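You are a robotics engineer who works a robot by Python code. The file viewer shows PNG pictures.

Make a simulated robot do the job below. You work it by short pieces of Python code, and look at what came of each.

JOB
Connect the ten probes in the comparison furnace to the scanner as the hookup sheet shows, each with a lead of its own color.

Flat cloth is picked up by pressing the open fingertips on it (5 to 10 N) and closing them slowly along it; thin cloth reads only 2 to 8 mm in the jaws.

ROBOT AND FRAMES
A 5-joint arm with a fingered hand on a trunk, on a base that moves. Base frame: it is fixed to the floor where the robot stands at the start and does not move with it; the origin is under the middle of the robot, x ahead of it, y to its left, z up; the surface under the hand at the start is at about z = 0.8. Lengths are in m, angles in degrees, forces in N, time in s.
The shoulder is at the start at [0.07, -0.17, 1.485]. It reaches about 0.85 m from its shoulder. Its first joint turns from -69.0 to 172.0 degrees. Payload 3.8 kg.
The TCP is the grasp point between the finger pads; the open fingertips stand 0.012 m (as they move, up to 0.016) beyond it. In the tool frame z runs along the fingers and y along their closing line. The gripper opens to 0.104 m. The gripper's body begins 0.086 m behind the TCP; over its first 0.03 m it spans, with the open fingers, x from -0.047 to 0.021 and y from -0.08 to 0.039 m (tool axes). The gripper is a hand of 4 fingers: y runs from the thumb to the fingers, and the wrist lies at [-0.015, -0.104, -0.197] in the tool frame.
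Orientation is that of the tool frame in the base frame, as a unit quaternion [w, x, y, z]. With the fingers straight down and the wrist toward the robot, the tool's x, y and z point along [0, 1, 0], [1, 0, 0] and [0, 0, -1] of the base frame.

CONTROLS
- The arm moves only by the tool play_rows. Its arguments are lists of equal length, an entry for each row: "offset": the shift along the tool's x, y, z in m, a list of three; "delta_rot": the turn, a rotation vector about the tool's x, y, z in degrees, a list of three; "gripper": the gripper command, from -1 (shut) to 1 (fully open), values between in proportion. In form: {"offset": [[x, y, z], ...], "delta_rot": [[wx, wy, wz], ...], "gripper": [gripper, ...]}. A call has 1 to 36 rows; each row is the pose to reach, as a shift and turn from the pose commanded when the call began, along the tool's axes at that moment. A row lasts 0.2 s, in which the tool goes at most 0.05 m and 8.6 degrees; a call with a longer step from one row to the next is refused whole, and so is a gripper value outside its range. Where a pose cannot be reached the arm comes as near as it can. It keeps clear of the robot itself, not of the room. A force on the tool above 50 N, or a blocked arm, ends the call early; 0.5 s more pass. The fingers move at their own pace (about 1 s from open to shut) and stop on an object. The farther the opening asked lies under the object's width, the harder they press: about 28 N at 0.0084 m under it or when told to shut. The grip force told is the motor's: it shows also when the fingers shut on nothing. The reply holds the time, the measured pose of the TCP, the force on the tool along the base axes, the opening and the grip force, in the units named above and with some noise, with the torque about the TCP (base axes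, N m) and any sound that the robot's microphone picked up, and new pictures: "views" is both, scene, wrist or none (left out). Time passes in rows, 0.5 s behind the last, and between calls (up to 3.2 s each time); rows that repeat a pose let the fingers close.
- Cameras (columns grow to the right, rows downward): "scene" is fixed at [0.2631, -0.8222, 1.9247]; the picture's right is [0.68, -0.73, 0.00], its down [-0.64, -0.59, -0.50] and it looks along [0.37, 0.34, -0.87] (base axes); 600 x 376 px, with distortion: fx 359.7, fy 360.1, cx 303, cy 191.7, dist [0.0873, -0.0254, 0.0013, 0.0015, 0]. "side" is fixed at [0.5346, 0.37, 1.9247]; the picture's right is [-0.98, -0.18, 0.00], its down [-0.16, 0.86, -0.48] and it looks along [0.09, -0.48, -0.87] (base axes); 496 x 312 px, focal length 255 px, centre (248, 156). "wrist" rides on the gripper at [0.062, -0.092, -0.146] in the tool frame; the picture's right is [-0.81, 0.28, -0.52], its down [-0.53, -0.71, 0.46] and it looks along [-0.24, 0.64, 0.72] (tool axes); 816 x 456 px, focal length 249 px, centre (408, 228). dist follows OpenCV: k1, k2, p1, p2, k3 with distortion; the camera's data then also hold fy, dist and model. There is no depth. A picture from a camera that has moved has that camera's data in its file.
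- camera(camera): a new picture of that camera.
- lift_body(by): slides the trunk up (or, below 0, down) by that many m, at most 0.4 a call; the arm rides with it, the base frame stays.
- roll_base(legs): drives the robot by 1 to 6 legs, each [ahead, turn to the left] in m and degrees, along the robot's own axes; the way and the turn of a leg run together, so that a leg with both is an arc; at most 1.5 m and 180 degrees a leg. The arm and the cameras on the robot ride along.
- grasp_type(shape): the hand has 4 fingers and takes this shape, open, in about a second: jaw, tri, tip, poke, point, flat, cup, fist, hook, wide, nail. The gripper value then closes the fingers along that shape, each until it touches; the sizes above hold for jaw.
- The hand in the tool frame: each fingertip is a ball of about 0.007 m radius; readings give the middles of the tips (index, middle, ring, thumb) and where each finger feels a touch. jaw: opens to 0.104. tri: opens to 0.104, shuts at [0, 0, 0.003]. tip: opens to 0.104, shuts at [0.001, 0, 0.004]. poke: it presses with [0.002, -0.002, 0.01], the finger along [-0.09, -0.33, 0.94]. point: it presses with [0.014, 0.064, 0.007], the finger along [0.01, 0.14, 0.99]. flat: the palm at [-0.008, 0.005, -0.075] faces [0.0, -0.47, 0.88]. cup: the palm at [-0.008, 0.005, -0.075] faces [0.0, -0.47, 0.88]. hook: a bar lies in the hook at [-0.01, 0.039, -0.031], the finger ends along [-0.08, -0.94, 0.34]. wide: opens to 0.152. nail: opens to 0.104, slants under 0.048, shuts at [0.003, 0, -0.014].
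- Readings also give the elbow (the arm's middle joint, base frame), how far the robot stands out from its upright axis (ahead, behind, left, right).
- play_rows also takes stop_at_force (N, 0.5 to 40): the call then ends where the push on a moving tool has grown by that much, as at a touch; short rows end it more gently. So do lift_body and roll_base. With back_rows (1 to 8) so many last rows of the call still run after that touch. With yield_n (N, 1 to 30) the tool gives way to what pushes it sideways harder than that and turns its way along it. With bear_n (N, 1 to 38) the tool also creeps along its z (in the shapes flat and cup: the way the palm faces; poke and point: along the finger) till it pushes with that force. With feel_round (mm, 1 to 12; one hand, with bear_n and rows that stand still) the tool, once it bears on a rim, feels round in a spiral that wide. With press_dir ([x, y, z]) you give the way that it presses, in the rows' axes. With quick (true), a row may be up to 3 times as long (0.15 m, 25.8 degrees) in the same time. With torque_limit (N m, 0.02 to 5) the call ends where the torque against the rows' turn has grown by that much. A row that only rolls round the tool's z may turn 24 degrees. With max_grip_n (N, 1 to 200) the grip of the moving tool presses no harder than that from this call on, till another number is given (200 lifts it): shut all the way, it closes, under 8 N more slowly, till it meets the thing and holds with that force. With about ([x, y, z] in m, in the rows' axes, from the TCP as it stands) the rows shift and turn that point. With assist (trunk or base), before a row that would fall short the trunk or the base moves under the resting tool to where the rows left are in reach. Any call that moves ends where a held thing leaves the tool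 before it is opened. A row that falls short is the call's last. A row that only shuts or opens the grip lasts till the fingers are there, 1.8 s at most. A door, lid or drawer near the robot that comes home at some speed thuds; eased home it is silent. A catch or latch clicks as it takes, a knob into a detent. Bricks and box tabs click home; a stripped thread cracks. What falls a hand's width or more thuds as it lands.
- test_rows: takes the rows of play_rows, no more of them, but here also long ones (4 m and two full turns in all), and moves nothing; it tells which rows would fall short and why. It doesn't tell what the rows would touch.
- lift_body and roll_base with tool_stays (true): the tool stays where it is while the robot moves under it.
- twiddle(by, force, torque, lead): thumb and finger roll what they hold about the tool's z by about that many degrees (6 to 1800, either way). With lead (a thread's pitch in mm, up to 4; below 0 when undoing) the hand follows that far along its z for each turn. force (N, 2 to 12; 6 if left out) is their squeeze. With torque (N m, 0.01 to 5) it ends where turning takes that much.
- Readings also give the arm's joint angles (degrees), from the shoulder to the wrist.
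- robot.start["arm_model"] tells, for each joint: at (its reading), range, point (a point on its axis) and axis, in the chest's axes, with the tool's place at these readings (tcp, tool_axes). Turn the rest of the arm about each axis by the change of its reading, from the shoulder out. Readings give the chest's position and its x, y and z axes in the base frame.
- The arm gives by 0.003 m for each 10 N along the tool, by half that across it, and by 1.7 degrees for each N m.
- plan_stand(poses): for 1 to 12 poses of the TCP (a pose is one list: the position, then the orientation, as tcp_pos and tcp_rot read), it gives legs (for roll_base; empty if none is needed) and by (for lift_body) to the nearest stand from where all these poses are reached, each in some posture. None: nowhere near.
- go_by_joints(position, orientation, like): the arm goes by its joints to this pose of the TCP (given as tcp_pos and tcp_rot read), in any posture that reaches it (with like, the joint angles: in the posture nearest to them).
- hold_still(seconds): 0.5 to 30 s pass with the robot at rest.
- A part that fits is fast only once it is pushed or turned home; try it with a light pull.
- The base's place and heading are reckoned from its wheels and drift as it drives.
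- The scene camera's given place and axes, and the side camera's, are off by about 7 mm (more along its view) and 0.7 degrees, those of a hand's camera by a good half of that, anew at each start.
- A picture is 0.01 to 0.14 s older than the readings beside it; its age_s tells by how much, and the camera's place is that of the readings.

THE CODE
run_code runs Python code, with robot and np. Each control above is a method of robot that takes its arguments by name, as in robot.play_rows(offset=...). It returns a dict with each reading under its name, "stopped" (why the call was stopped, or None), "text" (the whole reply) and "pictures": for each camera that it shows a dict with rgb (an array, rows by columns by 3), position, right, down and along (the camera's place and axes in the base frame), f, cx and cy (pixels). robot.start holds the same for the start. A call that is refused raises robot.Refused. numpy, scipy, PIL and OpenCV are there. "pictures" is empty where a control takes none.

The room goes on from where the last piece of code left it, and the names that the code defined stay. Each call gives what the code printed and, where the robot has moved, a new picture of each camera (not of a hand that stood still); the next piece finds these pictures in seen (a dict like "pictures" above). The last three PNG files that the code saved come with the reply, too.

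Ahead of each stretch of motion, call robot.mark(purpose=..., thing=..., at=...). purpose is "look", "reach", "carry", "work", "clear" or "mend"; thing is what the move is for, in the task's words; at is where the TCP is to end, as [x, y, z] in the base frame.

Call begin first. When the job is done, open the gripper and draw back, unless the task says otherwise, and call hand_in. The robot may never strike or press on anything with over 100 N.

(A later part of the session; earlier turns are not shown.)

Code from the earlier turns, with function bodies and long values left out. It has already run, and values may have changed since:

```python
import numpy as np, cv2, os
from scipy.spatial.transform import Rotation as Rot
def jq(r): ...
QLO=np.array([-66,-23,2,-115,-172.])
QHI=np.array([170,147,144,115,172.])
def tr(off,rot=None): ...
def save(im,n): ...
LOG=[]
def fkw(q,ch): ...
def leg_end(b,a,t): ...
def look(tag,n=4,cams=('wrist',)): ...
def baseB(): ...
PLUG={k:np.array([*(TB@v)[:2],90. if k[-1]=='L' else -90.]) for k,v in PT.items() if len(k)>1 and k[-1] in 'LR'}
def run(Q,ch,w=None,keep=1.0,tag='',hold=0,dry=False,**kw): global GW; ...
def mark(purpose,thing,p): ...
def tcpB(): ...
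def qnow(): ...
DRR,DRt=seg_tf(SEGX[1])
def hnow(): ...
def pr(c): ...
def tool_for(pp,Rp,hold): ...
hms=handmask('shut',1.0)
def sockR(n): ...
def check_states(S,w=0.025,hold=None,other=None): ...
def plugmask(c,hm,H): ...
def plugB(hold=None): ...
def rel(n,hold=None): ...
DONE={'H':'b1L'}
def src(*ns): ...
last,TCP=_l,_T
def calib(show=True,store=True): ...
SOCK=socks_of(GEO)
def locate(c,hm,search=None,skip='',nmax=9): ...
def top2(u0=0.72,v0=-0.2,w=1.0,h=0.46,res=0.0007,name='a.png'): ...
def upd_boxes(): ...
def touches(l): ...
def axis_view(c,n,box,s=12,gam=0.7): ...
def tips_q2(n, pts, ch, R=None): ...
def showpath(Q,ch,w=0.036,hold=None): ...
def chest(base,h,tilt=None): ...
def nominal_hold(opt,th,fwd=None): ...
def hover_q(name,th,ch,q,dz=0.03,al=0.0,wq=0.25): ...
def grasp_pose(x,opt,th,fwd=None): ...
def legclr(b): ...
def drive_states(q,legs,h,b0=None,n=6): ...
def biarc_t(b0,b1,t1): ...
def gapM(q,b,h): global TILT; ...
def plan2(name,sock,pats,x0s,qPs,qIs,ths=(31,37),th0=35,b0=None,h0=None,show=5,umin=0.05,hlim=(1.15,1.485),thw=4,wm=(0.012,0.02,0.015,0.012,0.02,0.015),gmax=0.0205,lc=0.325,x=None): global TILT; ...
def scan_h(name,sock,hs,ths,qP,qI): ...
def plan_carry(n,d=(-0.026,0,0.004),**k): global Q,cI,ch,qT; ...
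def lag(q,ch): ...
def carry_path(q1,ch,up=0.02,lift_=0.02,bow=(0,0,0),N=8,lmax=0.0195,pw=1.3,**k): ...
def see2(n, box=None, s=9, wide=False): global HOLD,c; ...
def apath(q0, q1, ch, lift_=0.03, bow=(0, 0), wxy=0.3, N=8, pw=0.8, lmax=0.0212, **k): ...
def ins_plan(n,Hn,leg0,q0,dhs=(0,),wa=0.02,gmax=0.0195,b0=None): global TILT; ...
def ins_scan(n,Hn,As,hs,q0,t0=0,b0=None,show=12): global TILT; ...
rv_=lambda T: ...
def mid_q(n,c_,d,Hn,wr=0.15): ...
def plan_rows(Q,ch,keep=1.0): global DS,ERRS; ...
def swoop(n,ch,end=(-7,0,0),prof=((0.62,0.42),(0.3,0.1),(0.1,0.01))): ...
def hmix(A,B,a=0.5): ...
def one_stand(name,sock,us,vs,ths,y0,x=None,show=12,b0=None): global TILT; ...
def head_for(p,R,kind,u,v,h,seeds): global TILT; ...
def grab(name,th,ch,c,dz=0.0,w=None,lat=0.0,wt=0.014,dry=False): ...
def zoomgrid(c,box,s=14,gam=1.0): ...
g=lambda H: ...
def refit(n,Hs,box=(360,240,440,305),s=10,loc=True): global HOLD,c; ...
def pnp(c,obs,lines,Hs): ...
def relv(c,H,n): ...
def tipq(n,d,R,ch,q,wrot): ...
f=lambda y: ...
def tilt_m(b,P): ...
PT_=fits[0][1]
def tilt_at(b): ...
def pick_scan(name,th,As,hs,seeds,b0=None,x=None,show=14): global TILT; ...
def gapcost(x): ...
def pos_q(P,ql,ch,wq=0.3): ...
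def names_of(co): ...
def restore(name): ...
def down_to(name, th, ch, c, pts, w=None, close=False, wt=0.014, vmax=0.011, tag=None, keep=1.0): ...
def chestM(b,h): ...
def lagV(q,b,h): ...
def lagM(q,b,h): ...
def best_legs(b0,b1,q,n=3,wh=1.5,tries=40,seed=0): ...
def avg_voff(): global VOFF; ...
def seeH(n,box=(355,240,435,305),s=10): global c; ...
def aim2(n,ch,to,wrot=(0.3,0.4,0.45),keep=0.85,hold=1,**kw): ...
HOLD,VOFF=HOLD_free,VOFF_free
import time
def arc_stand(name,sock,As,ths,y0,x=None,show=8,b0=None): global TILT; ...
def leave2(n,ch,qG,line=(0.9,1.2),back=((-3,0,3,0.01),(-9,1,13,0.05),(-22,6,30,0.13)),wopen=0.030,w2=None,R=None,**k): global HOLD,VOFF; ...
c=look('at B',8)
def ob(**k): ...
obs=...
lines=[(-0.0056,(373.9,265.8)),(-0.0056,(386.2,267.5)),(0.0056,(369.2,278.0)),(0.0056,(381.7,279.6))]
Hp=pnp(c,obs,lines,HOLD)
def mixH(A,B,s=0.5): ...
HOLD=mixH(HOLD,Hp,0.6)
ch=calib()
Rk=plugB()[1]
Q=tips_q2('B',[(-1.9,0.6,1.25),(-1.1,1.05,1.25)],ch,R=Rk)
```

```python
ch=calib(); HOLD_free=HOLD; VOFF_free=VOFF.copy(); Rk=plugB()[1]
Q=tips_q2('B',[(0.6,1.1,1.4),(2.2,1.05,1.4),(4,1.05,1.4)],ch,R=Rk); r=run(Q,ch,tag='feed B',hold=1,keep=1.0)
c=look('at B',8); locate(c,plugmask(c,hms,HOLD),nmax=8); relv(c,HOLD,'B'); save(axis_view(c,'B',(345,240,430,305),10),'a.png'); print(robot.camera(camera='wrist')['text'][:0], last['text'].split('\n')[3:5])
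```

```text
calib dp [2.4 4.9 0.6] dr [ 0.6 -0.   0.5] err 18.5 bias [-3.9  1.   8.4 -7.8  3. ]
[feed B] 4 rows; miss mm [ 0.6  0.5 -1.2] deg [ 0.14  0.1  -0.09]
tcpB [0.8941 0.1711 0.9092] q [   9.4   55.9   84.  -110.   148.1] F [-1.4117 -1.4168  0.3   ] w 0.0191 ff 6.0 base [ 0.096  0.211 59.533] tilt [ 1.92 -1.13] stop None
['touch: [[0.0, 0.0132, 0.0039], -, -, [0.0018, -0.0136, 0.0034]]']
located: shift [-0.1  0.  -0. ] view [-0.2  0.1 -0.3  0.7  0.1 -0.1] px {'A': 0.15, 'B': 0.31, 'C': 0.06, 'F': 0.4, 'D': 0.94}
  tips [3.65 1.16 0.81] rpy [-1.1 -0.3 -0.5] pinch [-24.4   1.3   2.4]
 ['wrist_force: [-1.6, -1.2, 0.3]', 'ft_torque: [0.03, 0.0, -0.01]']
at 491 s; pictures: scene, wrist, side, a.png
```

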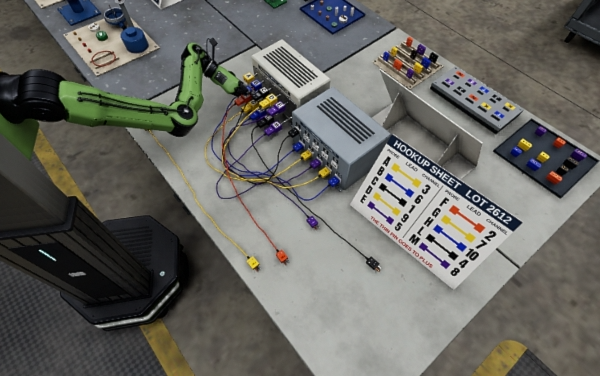

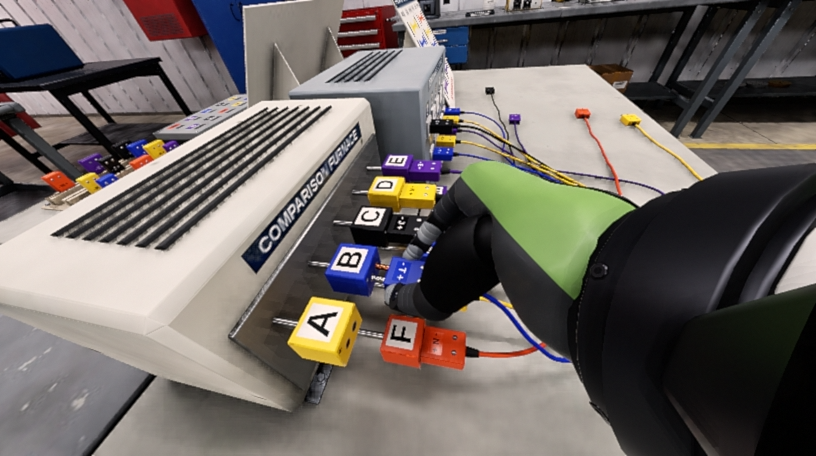

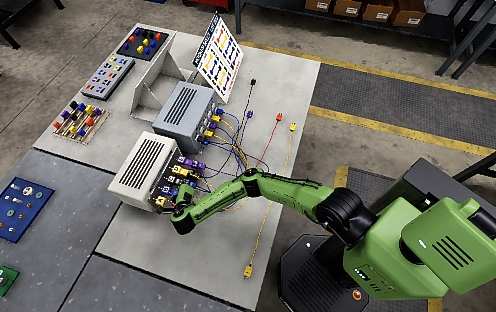

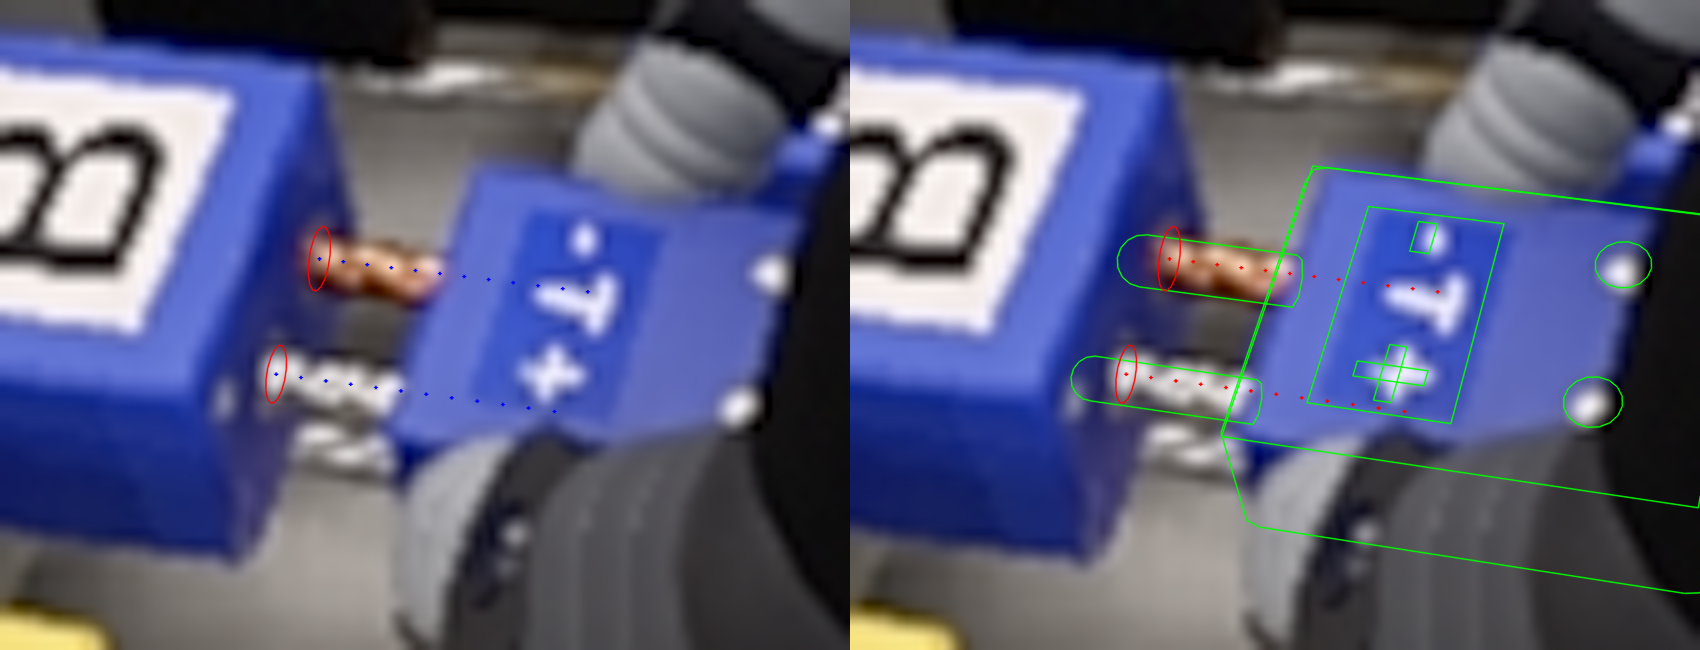

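```python
for i,l in enumerate(LOG):
    rd=l if isinstance(l,dict) else l[1]; tg=rd.get('tag','') if isinstance(l,dict) else l[0]
    if isinstance(tg,str) and tg.startswith('home') : print(i,tg,np.round(jq(rd)),(DRR@rd['wrist_force']).round(1),rd.get('heard'),np.round(rd['ft_torque'],2))
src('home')
```

```text
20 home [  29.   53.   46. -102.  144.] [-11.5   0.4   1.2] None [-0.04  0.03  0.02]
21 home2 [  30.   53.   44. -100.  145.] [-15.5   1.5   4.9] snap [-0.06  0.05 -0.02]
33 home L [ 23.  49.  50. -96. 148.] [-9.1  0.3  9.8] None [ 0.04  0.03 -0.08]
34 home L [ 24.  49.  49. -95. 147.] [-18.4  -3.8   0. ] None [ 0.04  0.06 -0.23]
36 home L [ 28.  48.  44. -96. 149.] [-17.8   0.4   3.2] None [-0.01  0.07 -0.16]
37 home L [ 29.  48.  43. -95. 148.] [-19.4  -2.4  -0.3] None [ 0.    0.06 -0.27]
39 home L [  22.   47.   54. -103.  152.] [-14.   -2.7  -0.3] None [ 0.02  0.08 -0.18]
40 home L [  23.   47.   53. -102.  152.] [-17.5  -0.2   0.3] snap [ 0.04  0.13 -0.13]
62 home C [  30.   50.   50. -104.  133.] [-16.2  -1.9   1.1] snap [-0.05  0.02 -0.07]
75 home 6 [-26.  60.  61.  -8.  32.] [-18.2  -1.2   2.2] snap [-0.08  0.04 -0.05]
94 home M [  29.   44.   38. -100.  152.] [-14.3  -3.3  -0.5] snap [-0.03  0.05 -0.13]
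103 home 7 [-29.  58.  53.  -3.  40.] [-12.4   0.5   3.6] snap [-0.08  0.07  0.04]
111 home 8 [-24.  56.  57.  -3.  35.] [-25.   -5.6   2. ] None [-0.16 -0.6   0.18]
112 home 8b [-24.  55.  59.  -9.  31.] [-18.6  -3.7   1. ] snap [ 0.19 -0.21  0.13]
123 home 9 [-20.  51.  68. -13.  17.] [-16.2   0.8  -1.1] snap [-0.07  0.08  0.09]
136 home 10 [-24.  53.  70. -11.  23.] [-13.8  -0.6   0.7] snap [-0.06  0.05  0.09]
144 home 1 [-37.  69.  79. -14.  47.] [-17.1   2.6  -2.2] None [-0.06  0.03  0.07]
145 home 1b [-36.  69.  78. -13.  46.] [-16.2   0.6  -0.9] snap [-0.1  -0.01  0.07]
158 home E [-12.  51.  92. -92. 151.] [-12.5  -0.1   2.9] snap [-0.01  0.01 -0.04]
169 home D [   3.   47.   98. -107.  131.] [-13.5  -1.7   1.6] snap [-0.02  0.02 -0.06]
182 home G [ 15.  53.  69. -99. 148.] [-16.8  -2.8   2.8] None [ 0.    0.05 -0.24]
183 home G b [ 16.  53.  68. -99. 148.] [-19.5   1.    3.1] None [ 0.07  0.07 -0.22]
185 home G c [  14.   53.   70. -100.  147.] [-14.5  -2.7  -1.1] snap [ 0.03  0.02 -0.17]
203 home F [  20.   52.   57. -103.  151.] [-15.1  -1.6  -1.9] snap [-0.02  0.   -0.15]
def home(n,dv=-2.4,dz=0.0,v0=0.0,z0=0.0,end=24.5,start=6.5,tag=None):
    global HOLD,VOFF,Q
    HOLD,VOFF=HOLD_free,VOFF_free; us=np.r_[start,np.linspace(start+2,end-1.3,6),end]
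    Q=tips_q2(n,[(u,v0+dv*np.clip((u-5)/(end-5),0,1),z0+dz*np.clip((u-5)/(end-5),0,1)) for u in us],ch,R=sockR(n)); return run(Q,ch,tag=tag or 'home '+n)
at 491 s; pictures: none, as the robot has not moved
```

```python
HOLD,VOFF=HOLD_free,VOFF_free
us=np.r_[5.5,np.linspace(8,23,6),24.3]
Q=tips_q2('B',[(u,0.85+1.9*np.clip((u-5)/19.3,0,1),1.4) for u in us],ch,R=Rk); r=run(Q,ch,tag='home B',keep=1.0,max_grip_n=200)
c=look('at B',8); save(zoomgrid(c,(345,235,440,310),s=12,gam=0.8),'a.png'); print(last['text'].split('\n')[3:5])
```

```text
[home B] 8 rows; miss mm [-5.2  0.5  0.1] deg [-0.26  0.51 -0.28]
tcpB [0.9086 0.1726 0.9107] q [  12.7   55.6   79.1 -106.4  146. ] F [-16.3624  -0.0434   3.6   ] w 0.0171 ff 28.0 base [ 0.096  0.211 59.533] tilt [ 1.76 -1.12] stop None
['touch: [[0.0002, 0.0143, 0.0037], -, -, [0.0001, -0.0112, 0.0019]]', 'heard: snap']
['wrist_force: [-16.2, 2.3, 3.6]', 'ft_torque: [-0.06, 0.06, -0.08]']
at 493 s; pictures: scene, wrist, side, a.png
```

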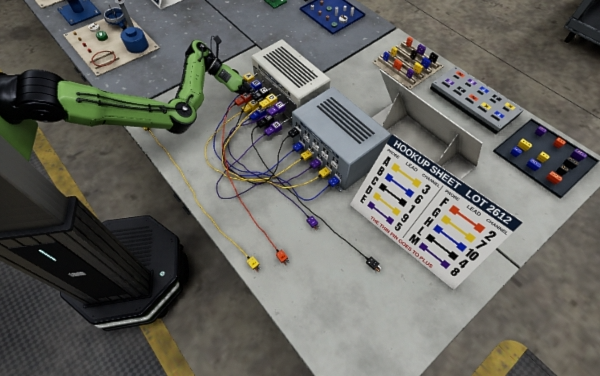

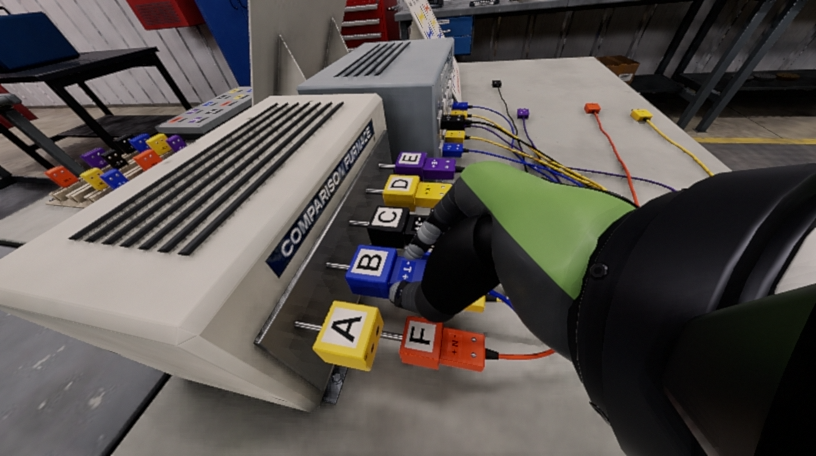

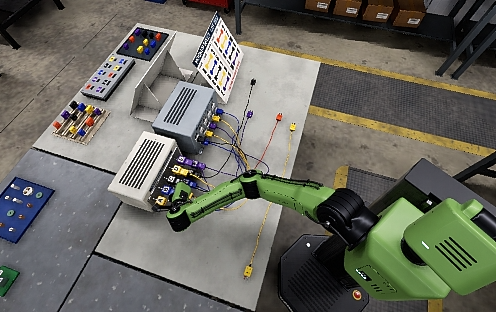

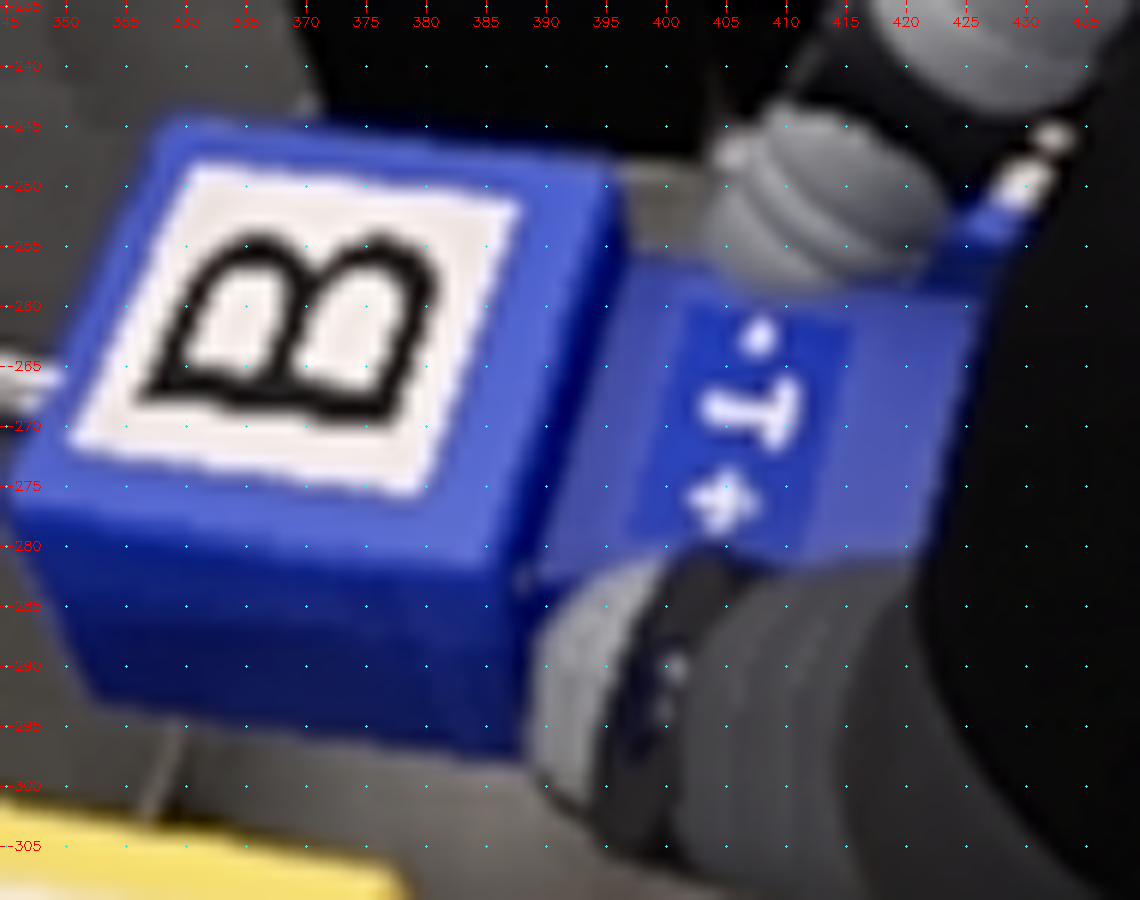

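```python
DONE['B']='b2L'; upd_boxes(); TILT=tilt_at(baseB())
RES=[]
for th in (36,39):
    P_=pick_scan('y3L',th,[0,-0.03,-0.05,-0.07,-0.09],[hnow()],[[-20,-22,0,126,-49,51],[-10,-20,30,123,-55,85]],show=0)
    for p_ in P_[:6]:
        I_=ins_scan('A',nominal_hold('L',th),[0,0.03,-0.03],[hnow()],[12,57,75,-103,146],t0=25,b0=p_['b'],show=0)
        if I_: RES.append((p_['tot']+I_[0]['tot'],th,p_,I_[0]))
RES.sort(key=lambda r:r[0])
for t_,th,p_,i_ in RES[:6]: print(round(t_,1),th); pr(p_); pr(i_)
top2(u0=0.62,v0=0.0,w=1.1,h=0.4,res=0.0008)
```

```text
5.4 39
a -0.050 t -23.9 h 1.240 b [ 0.063  0.174 35.681] q [-17.  -3. 123. -51.  48.] k [ 0.3 -0.5 -0. ] ax [0.5 0.3 0.8] s 0.19 gap 2 qc 0.1 tot 2.2
a 0.000 t 31.7 h 1.240 b [ 0.063  0.174 67.407] q [  12.   57.   75. -104.  148.] k [ 0.8  1.4 -0.5] ax [-0.8 -0.3 -0.5] s 0.18 gap 19 qc 1.7 tot 3.1
5.4 39
a -0.030 t -23.9 h 1.240 b [ 0.076  0.189 35.638] q [-20.  -3. 125. -50.  48.] k [ 0.3 -0.5 -0. ] ax [0.5 0.3 0.8] s 0.19 gap 4 qc 0.1 tot 2.2
a -0.030 t 32.8 h 1.240 b [ 0.058  0.165 68.421] q [  13.   58.   72. -103.  148.] k [ 0.8  1.4 -0.5] ax [-0.8 -0.3 -0.5] s 0.18 gap 18 qc 1.8 tot 3.2
5.8 39
a 0.000 t -23.9 h 1.240 b [ 0.096  0.211 35.616] q [-25.  -3. 128. -48.  48.] k [ 0.2 -0.4 -0. ] ax [0.5 0.3 0.8] s 0.19 gap 7 qc 0.0 tot 2.0
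a -0.030 t 29.9 h 1.240 b [ 0.077  0.188 65.552] q [  11.   57.   79. -106.  148.] k [ 0.7  1.4 -0.5] ax [-0.8 -0.3 -0.5] s 0.18 gap 20 qc 1.9 tot 3.7
5.8 39
a -0.070 t -24.8 h 1.240 b [ 0.049  0.16  34.702] q [-13.  -4. 120. -52.  46.] k [ 0.3 -0.6 -0.1] ax [0.5 0.3 0.8] s 0.19 gap 3 qc 0.1 tot 2.4
a 0.030 t 31.7 h 1.240 b [ 0.068  0.183 66.411] q [  12.   57.   77. -104.  148.] k [ 0.7  1.4 -0.5] ax [-0.8 -0.3 -0.5] s 0.18 gap 19 qc 1.7 tot 3.4
6.1 36
a -0.030 t -28.9 h 1.240 b [ 0.075  0.19  30.585] q [-18. -10. 124. -54.  37.] k [ 0.2 -0.7 -0.1] ax [0.6 0.2 0.7] s 0.19 gap 4 qc 0.1 tot 2.6
a -0.030 t 37.3 h 1.240 b [ 0.056  0.167 67.886] q [  16.   57.   70. -103.  143.] k [-0.9 -1.4  0.4] ax [0.8 0.2 0.5] s 0.18 gap 16 qc 1.9 tot 3.5
6.2 39
a -0.090 t -27.3 h 1.240 b [ 0.034  0.147 32.202] q [ -9.  -8. 116. -52.  41.] k [ 0.3 -0.7 -0.1] ax [0.6 0.2 0.8] s 0.19 gap 3 qc 0.1 tot 2.7
a 0.030 t 36.0 h 1.240 b [ 0.053  0.169 68.198] q [  14.   58.   71. -101.  147.] k [ 0.9  1.4 -0.5] ax [-0.8 -0.3 -0.5] s 0.18 gap 15 qc 1.9 tot 3.4
at 493 s; pictures: a.png
```

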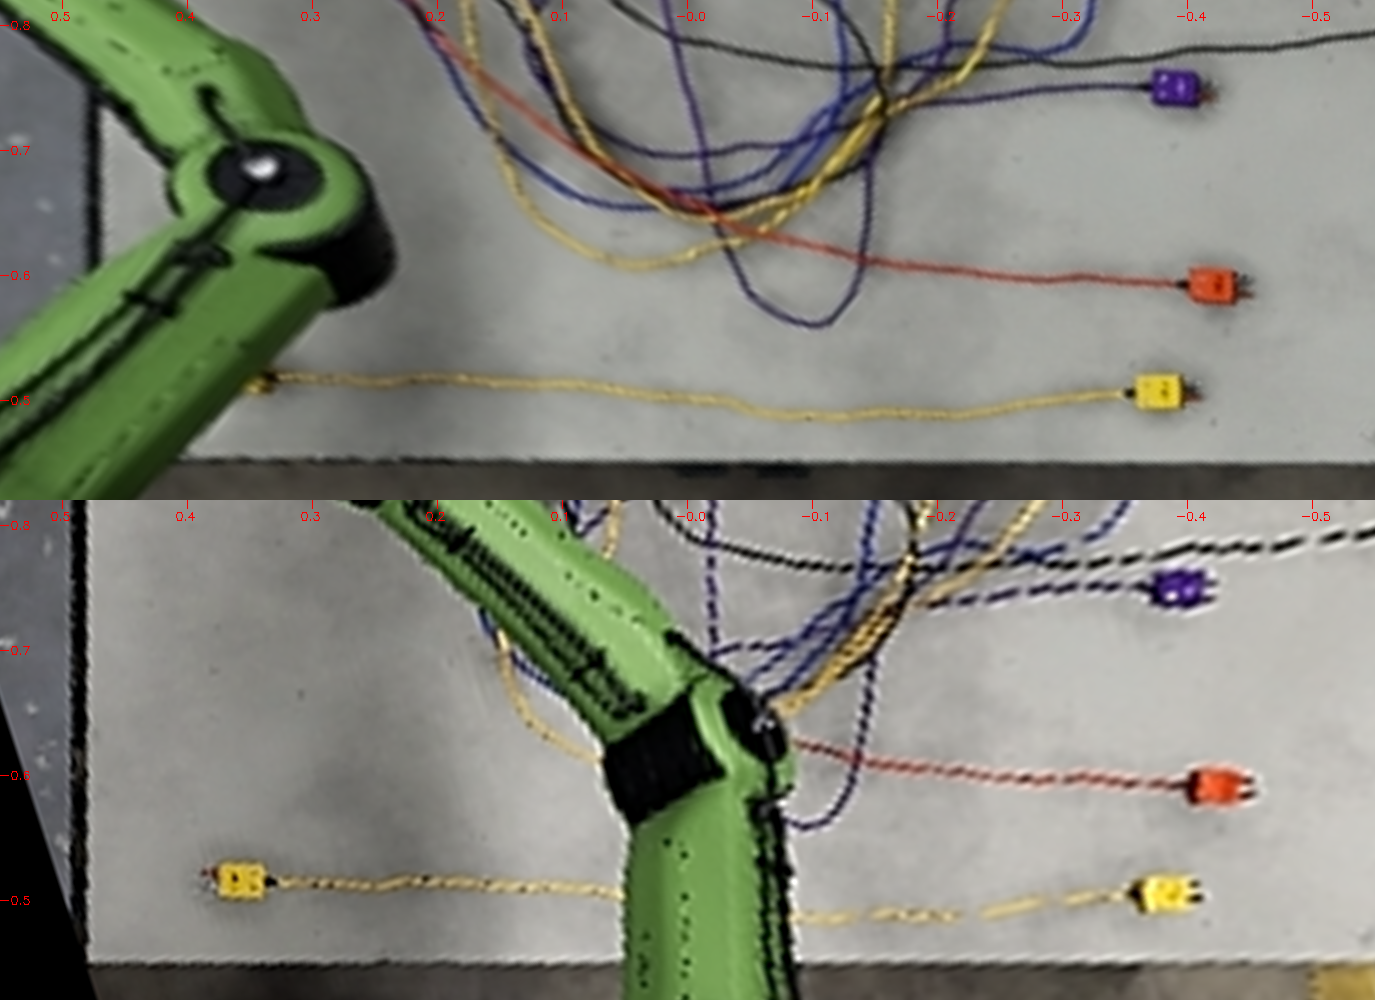

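```python
t0=time.time(); GR=[]
for th in (38,41):
  G1=grasp_pose(PLUG['y3L'],'L',th); G2=tool_for(SOCK['A']-[0.006,0,0],sockR('A'),nominal_hold('L',th))
  for h in (1.16,1.2,1.24):
    for u in (0.0,0.04,0.08,0.12):
      for v in (0.18,0.24,0.3,0.36):
        a=head_for(*G1,'pick',u,v,h,[[38,-20,5,125,-50,55],[50,-25,35,125,-45,90]]); b=head_for(*G2,'ins',u,v,h,[[60,10,57,78,-100,147]])
        if a and b: GR.append((a['tot']+b['tot']+abs(a['b'][2]-b['b'][2])/5,th,a,b))
GR.sort(key=lambda r:r[0]); print(time.time()-t0)
for t_,th,a,b in GR[:10]: print(round(t_,1),th); pr(a); pr(b)
```

```text
15.577192068099976
5.1 38
a 0.000 t 0.0 h 1.240 b [ 0.12   0.36  30.639] q [-43.  29. 133. -35.  75.] k [-0.6 -1.4  0.4] ax [ 0.  -0.8 -0.6] s 0.13 gap 8 qc 0.5 tot 0.5
a 0.000 t 0.0 h 1.240 b [ 0.12   0.36  47.884] q [   5.   55.   92. -102.  142.] k [-0.6 -1.3  0.6] ax [0.8 0.3 0.5] s 0.18 gap 9 qc 1.2 tot 1.2
5.3 38
a 0.000 t 0.0 h 1.240 b [ 0.08   0.3   36.207] q [-35.  26. 130. -41.  76.] k [ 0.6  0.6 -0.1] ax [0.  0.7 0.7] s 0.11 gap 17 qc 0.1 tot 0.1
a 0.000 t 0.0 h 1.240 b [ 0.08   0.3   54.443] q [ 10.  56.  82. -99. 142.] k [ 0.8  1.3 -0.5] ax [-0.8 -0.3 -0.5] s 0.18 gap 6 qc 1.5 tot 1.5
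5.4 41
a 0.000 t 0.0 h 1.240 b [ 0.08   0.3   36.209] q [-36.  27. 129. -36.  79.] k [-0.5 -0.9  0.2] ax [ 0.  -0.7 -0.7] s 0.12 gap 16 qc 0.2 tot 0.2
a 0.000 t 0.0 h 1.240 b [ 0.08   0.3   55.053] q [  7.  57.  83. -98. 146.] k [ 0.7  1.3 -0.6] ax [-0.8 -0.4 -0.5] s 0.18 gap 5 qc 1.5 tot 1.5
5.4 41
a 0.000 t 0.0 h 1.240 b [ 0.12   0.36  30.547] q [-44.  30. 131. -30.  78.] k [-0.5 -1.6  0.6] ax [ 0.1 -0.8 -0.7] s 0.14 gap 7 qc 0.6 tot 0.6
a 0.000 t 0.0 h 1.240 b [ 0.12   0.36  48.597] q [   2.   57.   94. -101.  146.] k [-0.6 -1.3  0.6] ax [0.8 0.4 0.5] s 0.18 gap 10 qc 1.2 tot 1.2
5.8 41
a 0.000 t 0.0 h 1.240 b [ 0.08   0.24  38.924] q [-29.  14. 128. -43.  67.] k [0.4 0.1 0.1] ax [0.2 0.6 0.8] s 0.13 gap 12 qc 0.0 tot 0.0
a 0.000 t 0.0 h 1.240 b [ 0.08   0.24  60.903] q [   7.   57.   83. -103.  149.] k [ 0.6  1.4 -0.6] ax [-0.8 -0.4 -0.5] s 0.18 gap 14 qc 1.4 tot 1.4
6.0 38
a 0.000 t 0.0 h 1.240 b [ 0.08   0.24  37.724] q [-27.  11. 129. -48.  62.] k [ 0.4 -0.1  0.1] ax [0.3 0.5 0.8] s 0.15 gap 11 qc 0.0 tot 0.0
a 0.000 t 0.0 h 1.240 b [ 0.08   0.24  60.303] q [  10.   56.   81. -104.  145.] k [ 0.7  1.4 -0.5] ax [-0.8 -0.3 -0.5] s 0.18 gap 13 qc 1.5 tot 1.5
6.1 38
a 0.000 t 0.0 h 1.240 b [ 0.08   0.36  31.239] q [-41.  39. 129. -33.  86.] k [-0.8 -1.5  0.6] ax [ 0.2 -0.8 -0.5] s 0.14 gap 20 qc 0.6 tot 1.0
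a 0.000 t 0.0 h 1.240 b [ 0.08   0.36  48.744] q [ 11.  55.  81. -94. 138.] k [ 0.8  1.1 -0.6] ax [-0.8 -0.3 -0.5] s 0.17 gap 9 qc 1.6 tot 1.6
6.3 41
a 0.000 t 0.0 h 1.240 b [ 0.08   0.36  30.878] q [-41.  39. 127. -28.  88.] k [-0.8 -1.7  0.8] ax [ 0.2 -0.8 -0.6] s 0.15 gap 19 qc 0.8 tot 1.0
a 0.000 t 0.0 h 1.240 b [ 0.08   0.36  49.359] q [  7.  57.  82. -93. 143.] k [-0.8 -1.1  0.6] ax [0.8 0.4 0.5] s 0.17 gap 9 qc 1.6 tot 1.6
6.5 41
a 0.000 t 0.0 h 1.240 b [ 0.12   0.3   35.511] q [-39.  16. 132. -37.  67.] k [ 0.3  0.7 -0.1] ax [0.2 0.6 0.8] s 0.12 gap 6 qc 0.1 tot 0.1
a 0.000 t 0.0 h 1.240 b [ 0.12  0.3  54.5 ] q [   2.   57.   95. -107.  150.] k [-0.5 -1.4  0.6] ax [0.8 0.4 0.5] s 0.18 gap 21 qc 1.8 tot 2.6
6.5 38
a 0.000 t 0.0 h 1.240 b [ 0.04   0.24  41.153] q [-27.  24. 126. -46.  78.] k [0.6 0.2 0.2] ax [0.1 0.7 0.7] s 0.12 gap 16 qc 0.1 tot 0.1
a 0.000 t 0.0 h 1.240 b [ 0.04   0.24  61.725] q [ 15.  57.  68. -95. 142.] k [ 1.   1.3 -0.5] ax [-0.8 -0.2 -0.5] s 0.17 gap 15 qc 2.3 tot 2.3
at 493 s; pictures: none, as the robot has not moved
```

```python
print(QLO,QHI)
TH=38.5; NAME='y3L'
cP=pick_scan('y3L',TH,[-0.03],[hnow()],[[-20,-22,0,126,-49,51]])[0]
cI=ins_scan('A',nominal_hold('L',TH),[-0.02,-0.03,-0.04],[hnow()],[12,57,75,-103,146],t0=25,b0=cP['b'])[0]
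TILT=tilt_at(cP['b']); chP=chest(cP['b'],hnow()); qH=hover_q(NAME,TH,chP,cP['q'],dz=0.03,al=-0.012); TILT=tilt_at(baseB())
print(qH.round(), fkw(qH,chP)[2], fkw(qH,ch)[2]); LEGS=[(cP['a'],cP['t'])]
S=drive_states(qH,LEGS,hnow()); print([fkw(*s)[2].round(2).tolist() for s in S]); print(check_states(S,0.034))
Q,W=leave2('B',ch,qH,line=(1.1,1.3),back=((-3,0,3,0.005),(-9,1,13,0.03),(-24,6,28,0.08)),w2=0.034,lift_=0.02,wxy=0.3,lmax=0.0195)
print(np.round(Q[:8],1)); showpath(Q[5:],ch,0.032); run(Q,ch,w=W,keep=0.3,dry=True); print(ERRS)
for q in Q[:10]: print(fkw(q,ch)[2].round(4),check_states([(q,ch)],0.03))
```

```text
[ -66.  -23.    2. -115. -172.] [170. 147. 144. 115. 172.]
a -0.030 t -24.5 h 1.240 b [ 0.076  0.189 34.987] q [-20.  -4. 125. -51.  46.] k [ 0.3 -0.5 -0. ] ax [0.5 0.3 0.8] s 0.19 gap 3 qc 0.1 tot 2.2
0.496 a -0.030 t 33.3 h 1.240 b [ 0.058  0.166 68.328] q [  14.   57.   72. -103.  147.] k [ 0.8  1.4 -0.5] ax [-0.8 -0.3 -0.5] s 0.18 gap 18 qc 1.8 tot 3.2
0.487 a -0.020 t 32.4 h 1.240 b [ 0.064  0.173 67.357] q [  13.   57.   74. -104.  147.] k [ 0.8  1.4 -0.5] ax [-0.8 -0.3 -0.5] s 0.18 gap 19 qc 1.7 tot 3.3
0.505 a -0.040 t 34.4 h 1.240 b [ 0.052  0.158 69.339] q [  15.   58.   70. -102.  147.] k [-0.9 -1.4  0.5] ax [0.8 0.3 0.5] s 0.18 gap 16 qc 2.0 tot 3.4
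[-21.  -2. 131. -52.  48.] [0.5177 0.3398 0.8402] [0.447  0.5031 0.8509]
[[0.45, 0.5, 0.84], [0.47, 0.46, 0.84], [0.49, 0.43, 0.84], [0.5, 0.39, 0.84], [0.51, 0.35, 0.84], [0.52, 0.31, 0.84]]
gear 0.200 board bench 0.033 arm 0.14
[[  11.7   56.    79.8 -106.2  146.8]
 [  11.    56.1   80.8 -107.1  147.2]
 [  11.    56.1   80.8 -107.1  147.2]
 [  10.1   56.6   82.6 -108.1  146.2]
 [   8.2   57.5   85.1 -108.2  144.9]
 [   5.3   59.1   88.4 -108.3  143. ]
 [   1.3   61.3   92.4 -108.4  140.6]
 [  -0.9   62.2   97.3 -108.7  136.6]]
[[0.89, 0.17, 0.93], [0.86, 0.21, 0.94], [0.83, 0.24, 0.93], [0.81, 0.27, 0.93], [0.81, 0.28, 0.93], [0.78, 0.32, 0.92], [0.72, 0.37, 0.92], [0.66, 0.41, 0.91], [0.59, 0.45, 0.9], [0.52, 0.47, 0.88], [0.47, 0.49, 0.86], [0.45, 0.5, 0.85]]
[[1.0, 61.0, 92.0, -108.0, 141.0], [-2.0, 59.0, 109.0, -109.0, 120.0], [-11.0, 63.0, 116.0, -95.0, 106.0], [-14.0, 58.0, 127.0, -79.0, 95.0], [-16.0, 34.0, 134.0, -65.0, 75.0], [-21.0, 4.0, 133.0, -53.0, 51.0]]
24 rows gear 0.010 plug B bench 0.039 arm 0.07 max gap 0.032
NOT RUN 29 (np.float64(0.040662589658198245), np.float64(7.008067375637564)) would fall short: row 28, 29 (row 28: the arm would meet the robot's body; short by 0.011 m and 1.0 degrees; the last pose is in reach with the trunk moved by -0.05 m; with assist the robot looks for a place from which the rows are in reach)
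fingertips at the last pose, as now bent (base frame): [[0.506, 0.461, 0.852], [0.494, 0.41, 0.891], [0.496, 0.392, 0.885], [0.474, 0.452, 0.85]]
[20, 19, 19, 19, 18, 17, 15, 15, 17, 18, 21, 22, 23, 22, 22, 22, 23, 23, 22, 20, 18, 18, 19, 18, 19, 22, 24, 26, 26]
[0.91   0.1708 0.9105] gear -0.001 fu bench 0.100 arm 0.17
[0.9058 0.1705 0.9104] gear 0.002 plug B bench 0.100 arm 0.17
[0.9058 0.1705 0.9104] gear 0.002 plug B bench 0.100 arm 0.17
[0.9022 0.1714 0.9153] gear 0.002 plug B bench 0.105 arm 0.17
[0.8995 0.1719 0.9202] gear 0.004 plug B bench 0.109 arm 0.17
[0.895  0.1713 0.926 ] gear 0.006 plug B bench 0.113 arm 0.18
[0.8889 0.1689 0.9334] gear 0.010 plug B bench 0.119 arm 0.19
[0.8779 0.1838 0.9394] gear 0.022 plug B bench 0.124 arm 0.19
[0.8616 0.2071 0.938 ] gear 0.022 plug B bench 0.123 arm 0.18
[0.8453 0.2272 0.9353] gear 0.033 plug B bench 0.120 arm 0.18
at 493 s; pictures: scene, wrist, side
```

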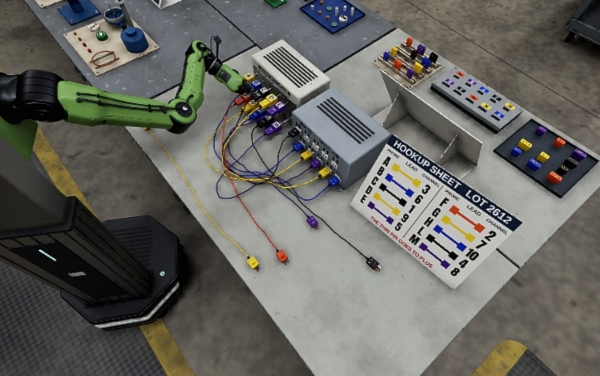

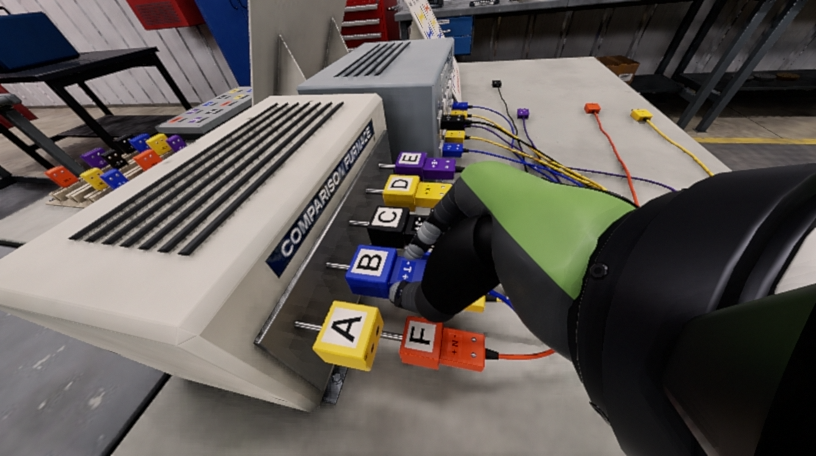

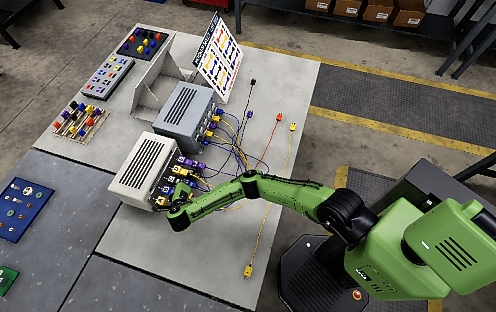

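```python
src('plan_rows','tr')
def selfok(q,ch,n=14):
    q0=qnow(); qm=np.array([q[0],55,q[2]-5,-75,100.]); Q=[q0+(qm-q0)*s for s in np.linspace(0,1,n)[1:]]+[qm+(q-qm)*s for s in np.linspace(0,1,n)[1:]]
    off,rot,_=plan_rows(np.array(Q),ch,0.3); t=tr(off,rot)['text'].split('\n')[0]; return 'ok' if 'every row' in t else t[18:110]
for q in ([-20,-4,125,-51,46],[-21,8,131,-50,60],[-27,11,129,-48,62],[-28,16,135,-49,66],[-13,-4,120,-52,46],[-14,-2,126,-53,48],[-17,9,123,-50,62],[-18,13,129,-52,65],[-36,30,136,-43,79]):
    print(q,selfok(np.array(q,float),ch),ERRS[-1])
```

```text
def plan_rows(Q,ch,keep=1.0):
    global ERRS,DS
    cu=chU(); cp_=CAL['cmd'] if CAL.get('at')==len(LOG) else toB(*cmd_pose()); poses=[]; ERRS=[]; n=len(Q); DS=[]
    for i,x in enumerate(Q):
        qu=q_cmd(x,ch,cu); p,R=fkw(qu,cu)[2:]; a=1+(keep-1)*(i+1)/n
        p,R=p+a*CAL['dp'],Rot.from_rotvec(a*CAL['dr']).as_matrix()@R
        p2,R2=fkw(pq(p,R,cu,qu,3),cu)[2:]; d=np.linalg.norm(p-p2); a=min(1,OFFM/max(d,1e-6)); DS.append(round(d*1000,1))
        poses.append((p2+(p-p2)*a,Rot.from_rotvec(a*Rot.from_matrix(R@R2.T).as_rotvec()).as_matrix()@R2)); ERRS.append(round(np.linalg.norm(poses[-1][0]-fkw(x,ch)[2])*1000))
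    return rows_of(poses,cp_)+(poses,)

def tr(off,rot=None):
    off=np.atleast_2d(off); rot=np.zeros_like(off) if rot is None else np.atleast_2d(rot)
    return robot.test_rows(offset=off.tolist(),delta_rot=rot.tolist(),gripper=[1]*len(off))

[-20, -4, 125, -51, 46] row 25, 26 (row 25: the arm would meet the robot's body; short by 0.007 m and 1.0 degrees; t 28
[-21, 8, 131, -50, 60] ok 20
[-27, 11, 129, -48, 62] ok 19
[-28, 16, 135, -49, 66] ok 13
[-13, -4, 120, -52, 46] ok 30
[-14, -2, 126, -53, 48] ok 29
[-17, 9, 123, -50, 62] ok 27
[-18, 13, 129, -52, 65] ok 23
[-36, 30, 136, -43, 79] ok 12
at 493 s; pictures: scene, wrist, side
```

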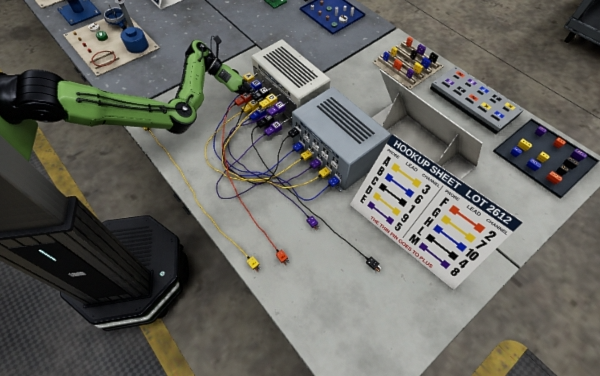

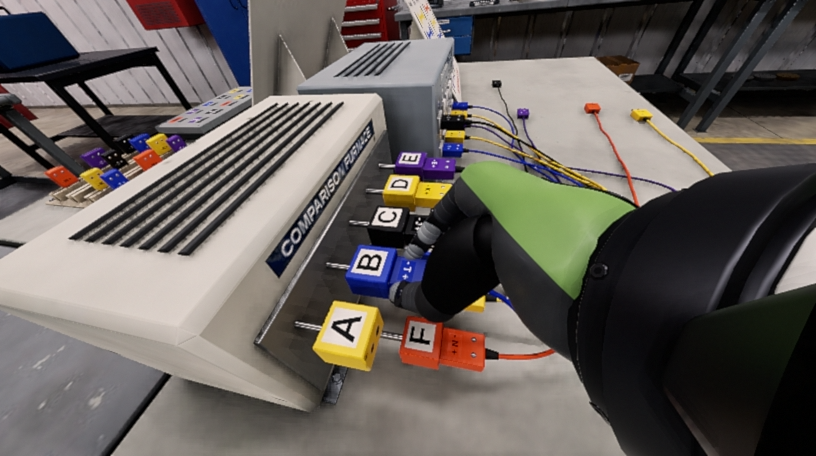

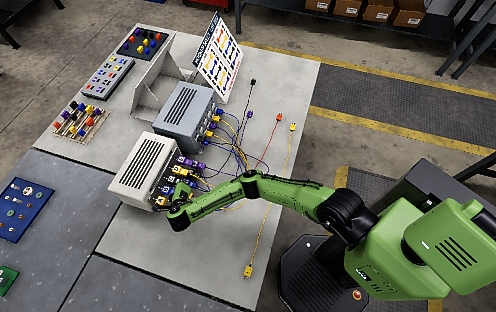

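```python
TH=39.5
cP=pick_scan('y3L',TH,[-0.06],[hnow()],[[-20,-22,0,126,-49,51]])[0]
cI=ins_scan('A',nominal_hold('L',TH),[0],[hnow()],[12,57,75,-103,146],t0=25,b0=cP['b'])[0]
print(selfok(cP['q'],ch),selfok(cP['q']+[-3,-4,0,0,0],ch),tilt_m(cP['b'],PT_),tilt_m(baseB(),PT_))
chP=chestM(cP['b'],hnow()); chI=chestM(cI['b'],hnow())
qH=pos_q(np.array([0.53,0.315,0.858]),np.array([-19,20,131,-58,68.]),chP); print(qH.round(),fkw(qH,ch)[2],lag(qH,ch),lagM(qH,cP['b'],hnow()))
LEGS=[(cP['a'],cP['t'])]
print([(fkw(qH,chestM(np.array(leg_end(baseB(),LEGS[0][0]*s,LEGS[0][1]*s)),hnow()))[2].round(3).tolist(),round(lagM(qH,np.array(leg_end(baseB(),LEGS[0][0]*s,LEGS[0][1]*s)),hnow())*1000)) for s in np.linspace(0,1,5)])
Q,W=leave2('B',ch,qH,line=(1.1,1.3),back=((-3,0,3,0.005),(-9,1,13,0.03),(-24,6,28,0.1)),w2=0.034,lift_=0.015,wxy=0.3,lmax=0.0175)
showpath(Q[5:],ch,0.032); run(Q,ch,w=W,keep=0.3,dry=True); print(ERRS)
```

```text
a -0.060 t -23.1 h 1.240 b [ 0.056  0.166 36.407] q [-16.  -2. 122. -51.  50.] k [ 0.4 -0.5 -0. ] ax [0.5 0.3 0.8] s 0.19 gap 2 qc 0.1 tot 2.2
0.497 a 0.000 t 32.0 h 1.240 b [ 0.056  0.166 68.45 ] q [  13.   58.   72. -102.  148.] k [ 0.8  1.4 -0.5] ax [-0.8 -0.3 -0.5] s 0.18 gap 17 qc 1.8 tot 3.1
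ok row 25, 26 (row 25: the arm would meet the robot's body; short by 0.016 m and 2.0 degrees; t [0.0133 1.4287] [2.239 0.   ]
[-18.   7. 131. -57.  68.] [0.4876 0.5004 0.8648] 0.028559156068885726 0.004374498149172861
[([0.492, 0.498, 0.863], 30), ([0.507, 0.453, 0.862], 24), ([0.518, 0.407, 0.861], 18), ([0.526, 0.361, 0.859], 11), ([0.53, 0.315, 0.858], 4)]
[[0.89, 0.17, 0.93], [0.86, 0.21, 0.94], [0.84, 0.24, 0.93], [0.83, 0.26, 0.93], [0.82, 0.28, 0.92], [0.78, 0.33, 0.92], [0.72, 0.38, 0.92], [0.66, 0.42, 0.91], [0.59, 0.45, 0.9], [0.53, 0.48, 0.88], [0.49, 0.5, 0.87]]
[[1.0, 61.0, 92.0, -108.0, 141.0], [-3.0, 60.0, 108.0, -107.0, 123.0], [-12.0, 65.0, 115.0, -92.0, 112.0], [-16.0, 59.0, 126.0, -76.0, 103.0], [-17.0, 35.0, 133.0, -62.0, 85.0], [-18.0, 9.0, 132.0, -56.0, 69.0]]
23 rows gear 0.009 plug B bench 0.050 arm 0.07 max gap 0.027
dry ok 28 (np.float64(0.04070954515366935), np.float64(6.8452347558937685))
[20, 19, 19, 19, 18, 17, 15, 15, 17, 18, 20, 21, 20, 20, 20, 21, 22, 22, 20, 17, 17, 16, 16, 17, 20, 24, 27, 28]
at 493 s; pictures: scene, wrist, side
```

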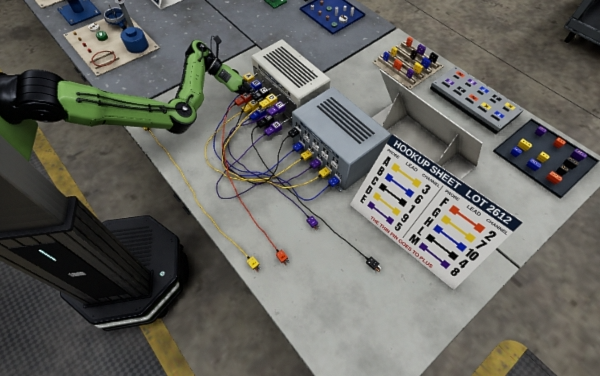

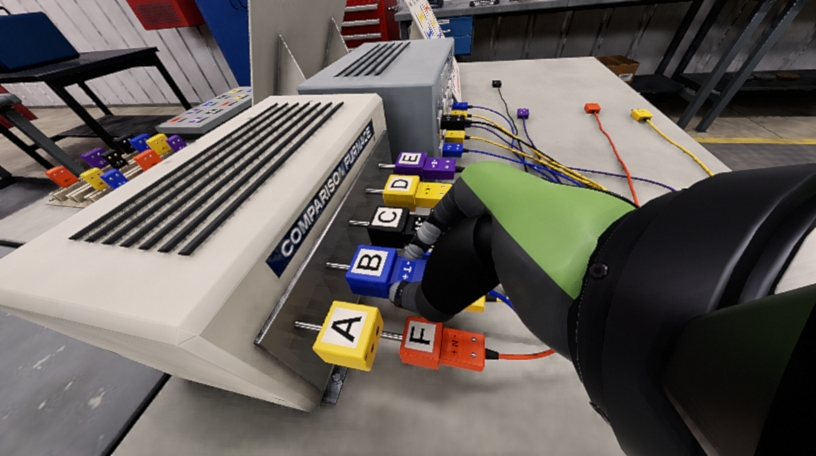

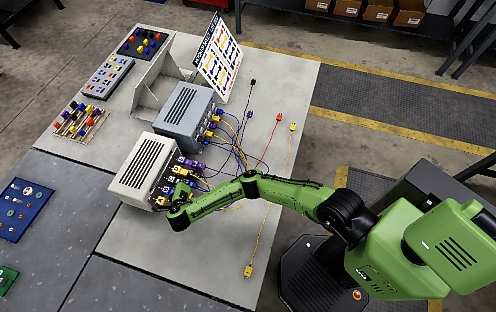

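```python
def selfmargin(q):
    for d in range(0,13,2):
        if selfok(q+[0,-d,0,0,0],ch)!='ok': return d
    return 14
G1=grasp_pose(PLUG['y3L'],'L',39); b0=baseB()
for a,t in [(0.04,0),(0.08,0),(0.12,0),(0.05,15),(0.08,15),(-0.08,-23),(-0.11,-23)]:
    b=np.array(leg_end(b0,a,t)); x=head_for(*G1,'pick',b[0],b[1],hnow(),[[38,-20,5,125,-50,55],[35,-35,20,130,-45,75]])
    if x is None: print(a,t,None); continue
    print(a,t,'margin',selfmargin(x['q']),'legs',round(legclr(x['b']),2)); pr(x)
    I_=ins_scan('A',nominal_hold('L',39),[0.03,0,-0.03,-0.06,-0.09],[hnow()],[12,57,75,-103,146],t0=25,b0=x['b'],show=1)
```

```text
0.04 0 margin 0 legs 0.41
a 0.000 t 0.0 h 1.240 b [ 0.117  0.245 36.041] q [-31.   1. 131. -46.  51.] k [ 0.1 -0.2 -0. ] ax [0.5 0.4 0.8] s 0.14 gap 8 qc 0.0 tot 0.0
0.488 a -0.090 t 31.3 h 1.240 b [ 0.061  0.175 67.308] q [  13.   57.   74. -103.  147.] k [ 0.8  1.4 -0.5] ax [-0.8 -0.3 -0.5] s 0.18 gap 17 qc 1.7 tot 3.2
0.08 0 margin 4 legs 0.38
a 0.000 t 0.0 h 1.240 b [ 0.137  0.28  35.573] q [-38.   4. 134. -42.  54.] k [ 0.   0.2 -0. ] ax [0.4 0.4 0.8] s 0.11 gap 4 qc 0.2 tot 0.2
0.457 a -0.090 t 27.7 h 1.240 b [ 0.079  0.212 63.271] q [  10.   57.   81. -105.  147.] k [ 0.7  1.4 -0.5] ax [-0.8 -0.3 -0.5] s 0.18 gap 19 qc 1.7 tot 3.3
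0.12 0 margin 8 legs 0.35
a 0.000 t 0.0 h 1.240 b [ 0.157  0.314 34.323] q [-44.   7. 136. -38.  56.] k [-0.1  0.7 -0.1] ax [0.4 0.5 0.8] s 0.13 gap 5 qc 0.8 tot 0.8
0.428 a -0.090 t 25.0 h 1.240 b [ 0.096  0.249 59.366] q [   7.   56.   87. -107.  147.] k [-0.6 -1.4  0.5] ax [0.8 0.4 0.5] s 0.18 gap 21 qc 1.9 tot 4.1
0.05 15 margin 2 legs 0.41
a 0.000 t 0.0 h 1.240 b [ 0.116  0.257 36.241] q [-33.   4. 132. -45.  55.] k [ 0.2 -0.   0. ] ax [0.4 0.4 0.8] s 0.13 gap 7 qc 0.0 tot 0.0
0.459 a -0.060 t 27.1 h 1.240 b [ 0.077  0.211 63.373] q [  10.   57.   80. -105.  147.] k [ 0.7  1.4 -0.5] ax [-0.8 -0.3 -0.5] s 0.18 gap 19 qc 1.6 tot 3.0
0.08 15 margin 8 legs 0.39
a 0.000 t 0.0 h 1.240 b [ 0.127  0.284 35.597] q [-37.   8. 134. -42.  58.] k [ 0.2  0.3 -0. ] ax [0.3 0.5 0.8] s 0.11 gap 6 qc 0.1 tot 0.1
0.439 a -0.060 t 24.8 h 1.240 b [ 0.088  0.24  60.363] q [   8.   56.   84. -105.  147.] k [ 0.6  1.4 -0.5] ax [-0.8 -0.3 -0.5] s 0.18 gap 18 qc 1.6 tot 2.8
-0.08 -23 margin 4 legs 0.52
a 0.000 t 0.0 h 1.240 b [ 0.043  0.152 32.578] q [-11.  -8. 118. -52.  42.] k [ 0.3 -0.7 -0.1] ax [0.6 0.2 0.8] s 0.19 gap 3 qc 0.1 tot 0.1
0.488 a 0.030 t 34.8 h 1.240 b [ 0.062  0.174 67.407] q [  12.   57.   74. -103.  148.] k [ 0.8  1.4 -0.5] ax [-0.8 -0.3 -0.5] s 0.18 gap 18 qc 1.7 tot 3.2
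-0.11 -23 margin 0 legs 0.54
a 0.000 t 0.0 h 1.240 b [ 0.023  0.129 28.562] q [ -5. -14. 111. -52.  35.] k [ 0.3 -0.7 -0.2] ax [0.7 0.1 0.7] s 0.19 gap 3 qc 0.6 tot 0.6
0.516 a 0.030 t 41.9 h 1.240 b [ 0.042  0.152 70.44 ] q [ 15.  58.  66. -99. 147.] k [-1.  -1.4  0.5] ax [0.8 0.2 0.6] s 0.18 gap 14 qc 2.3 tot 4.0
at 493 s; pictures: scene, wrist, side
```

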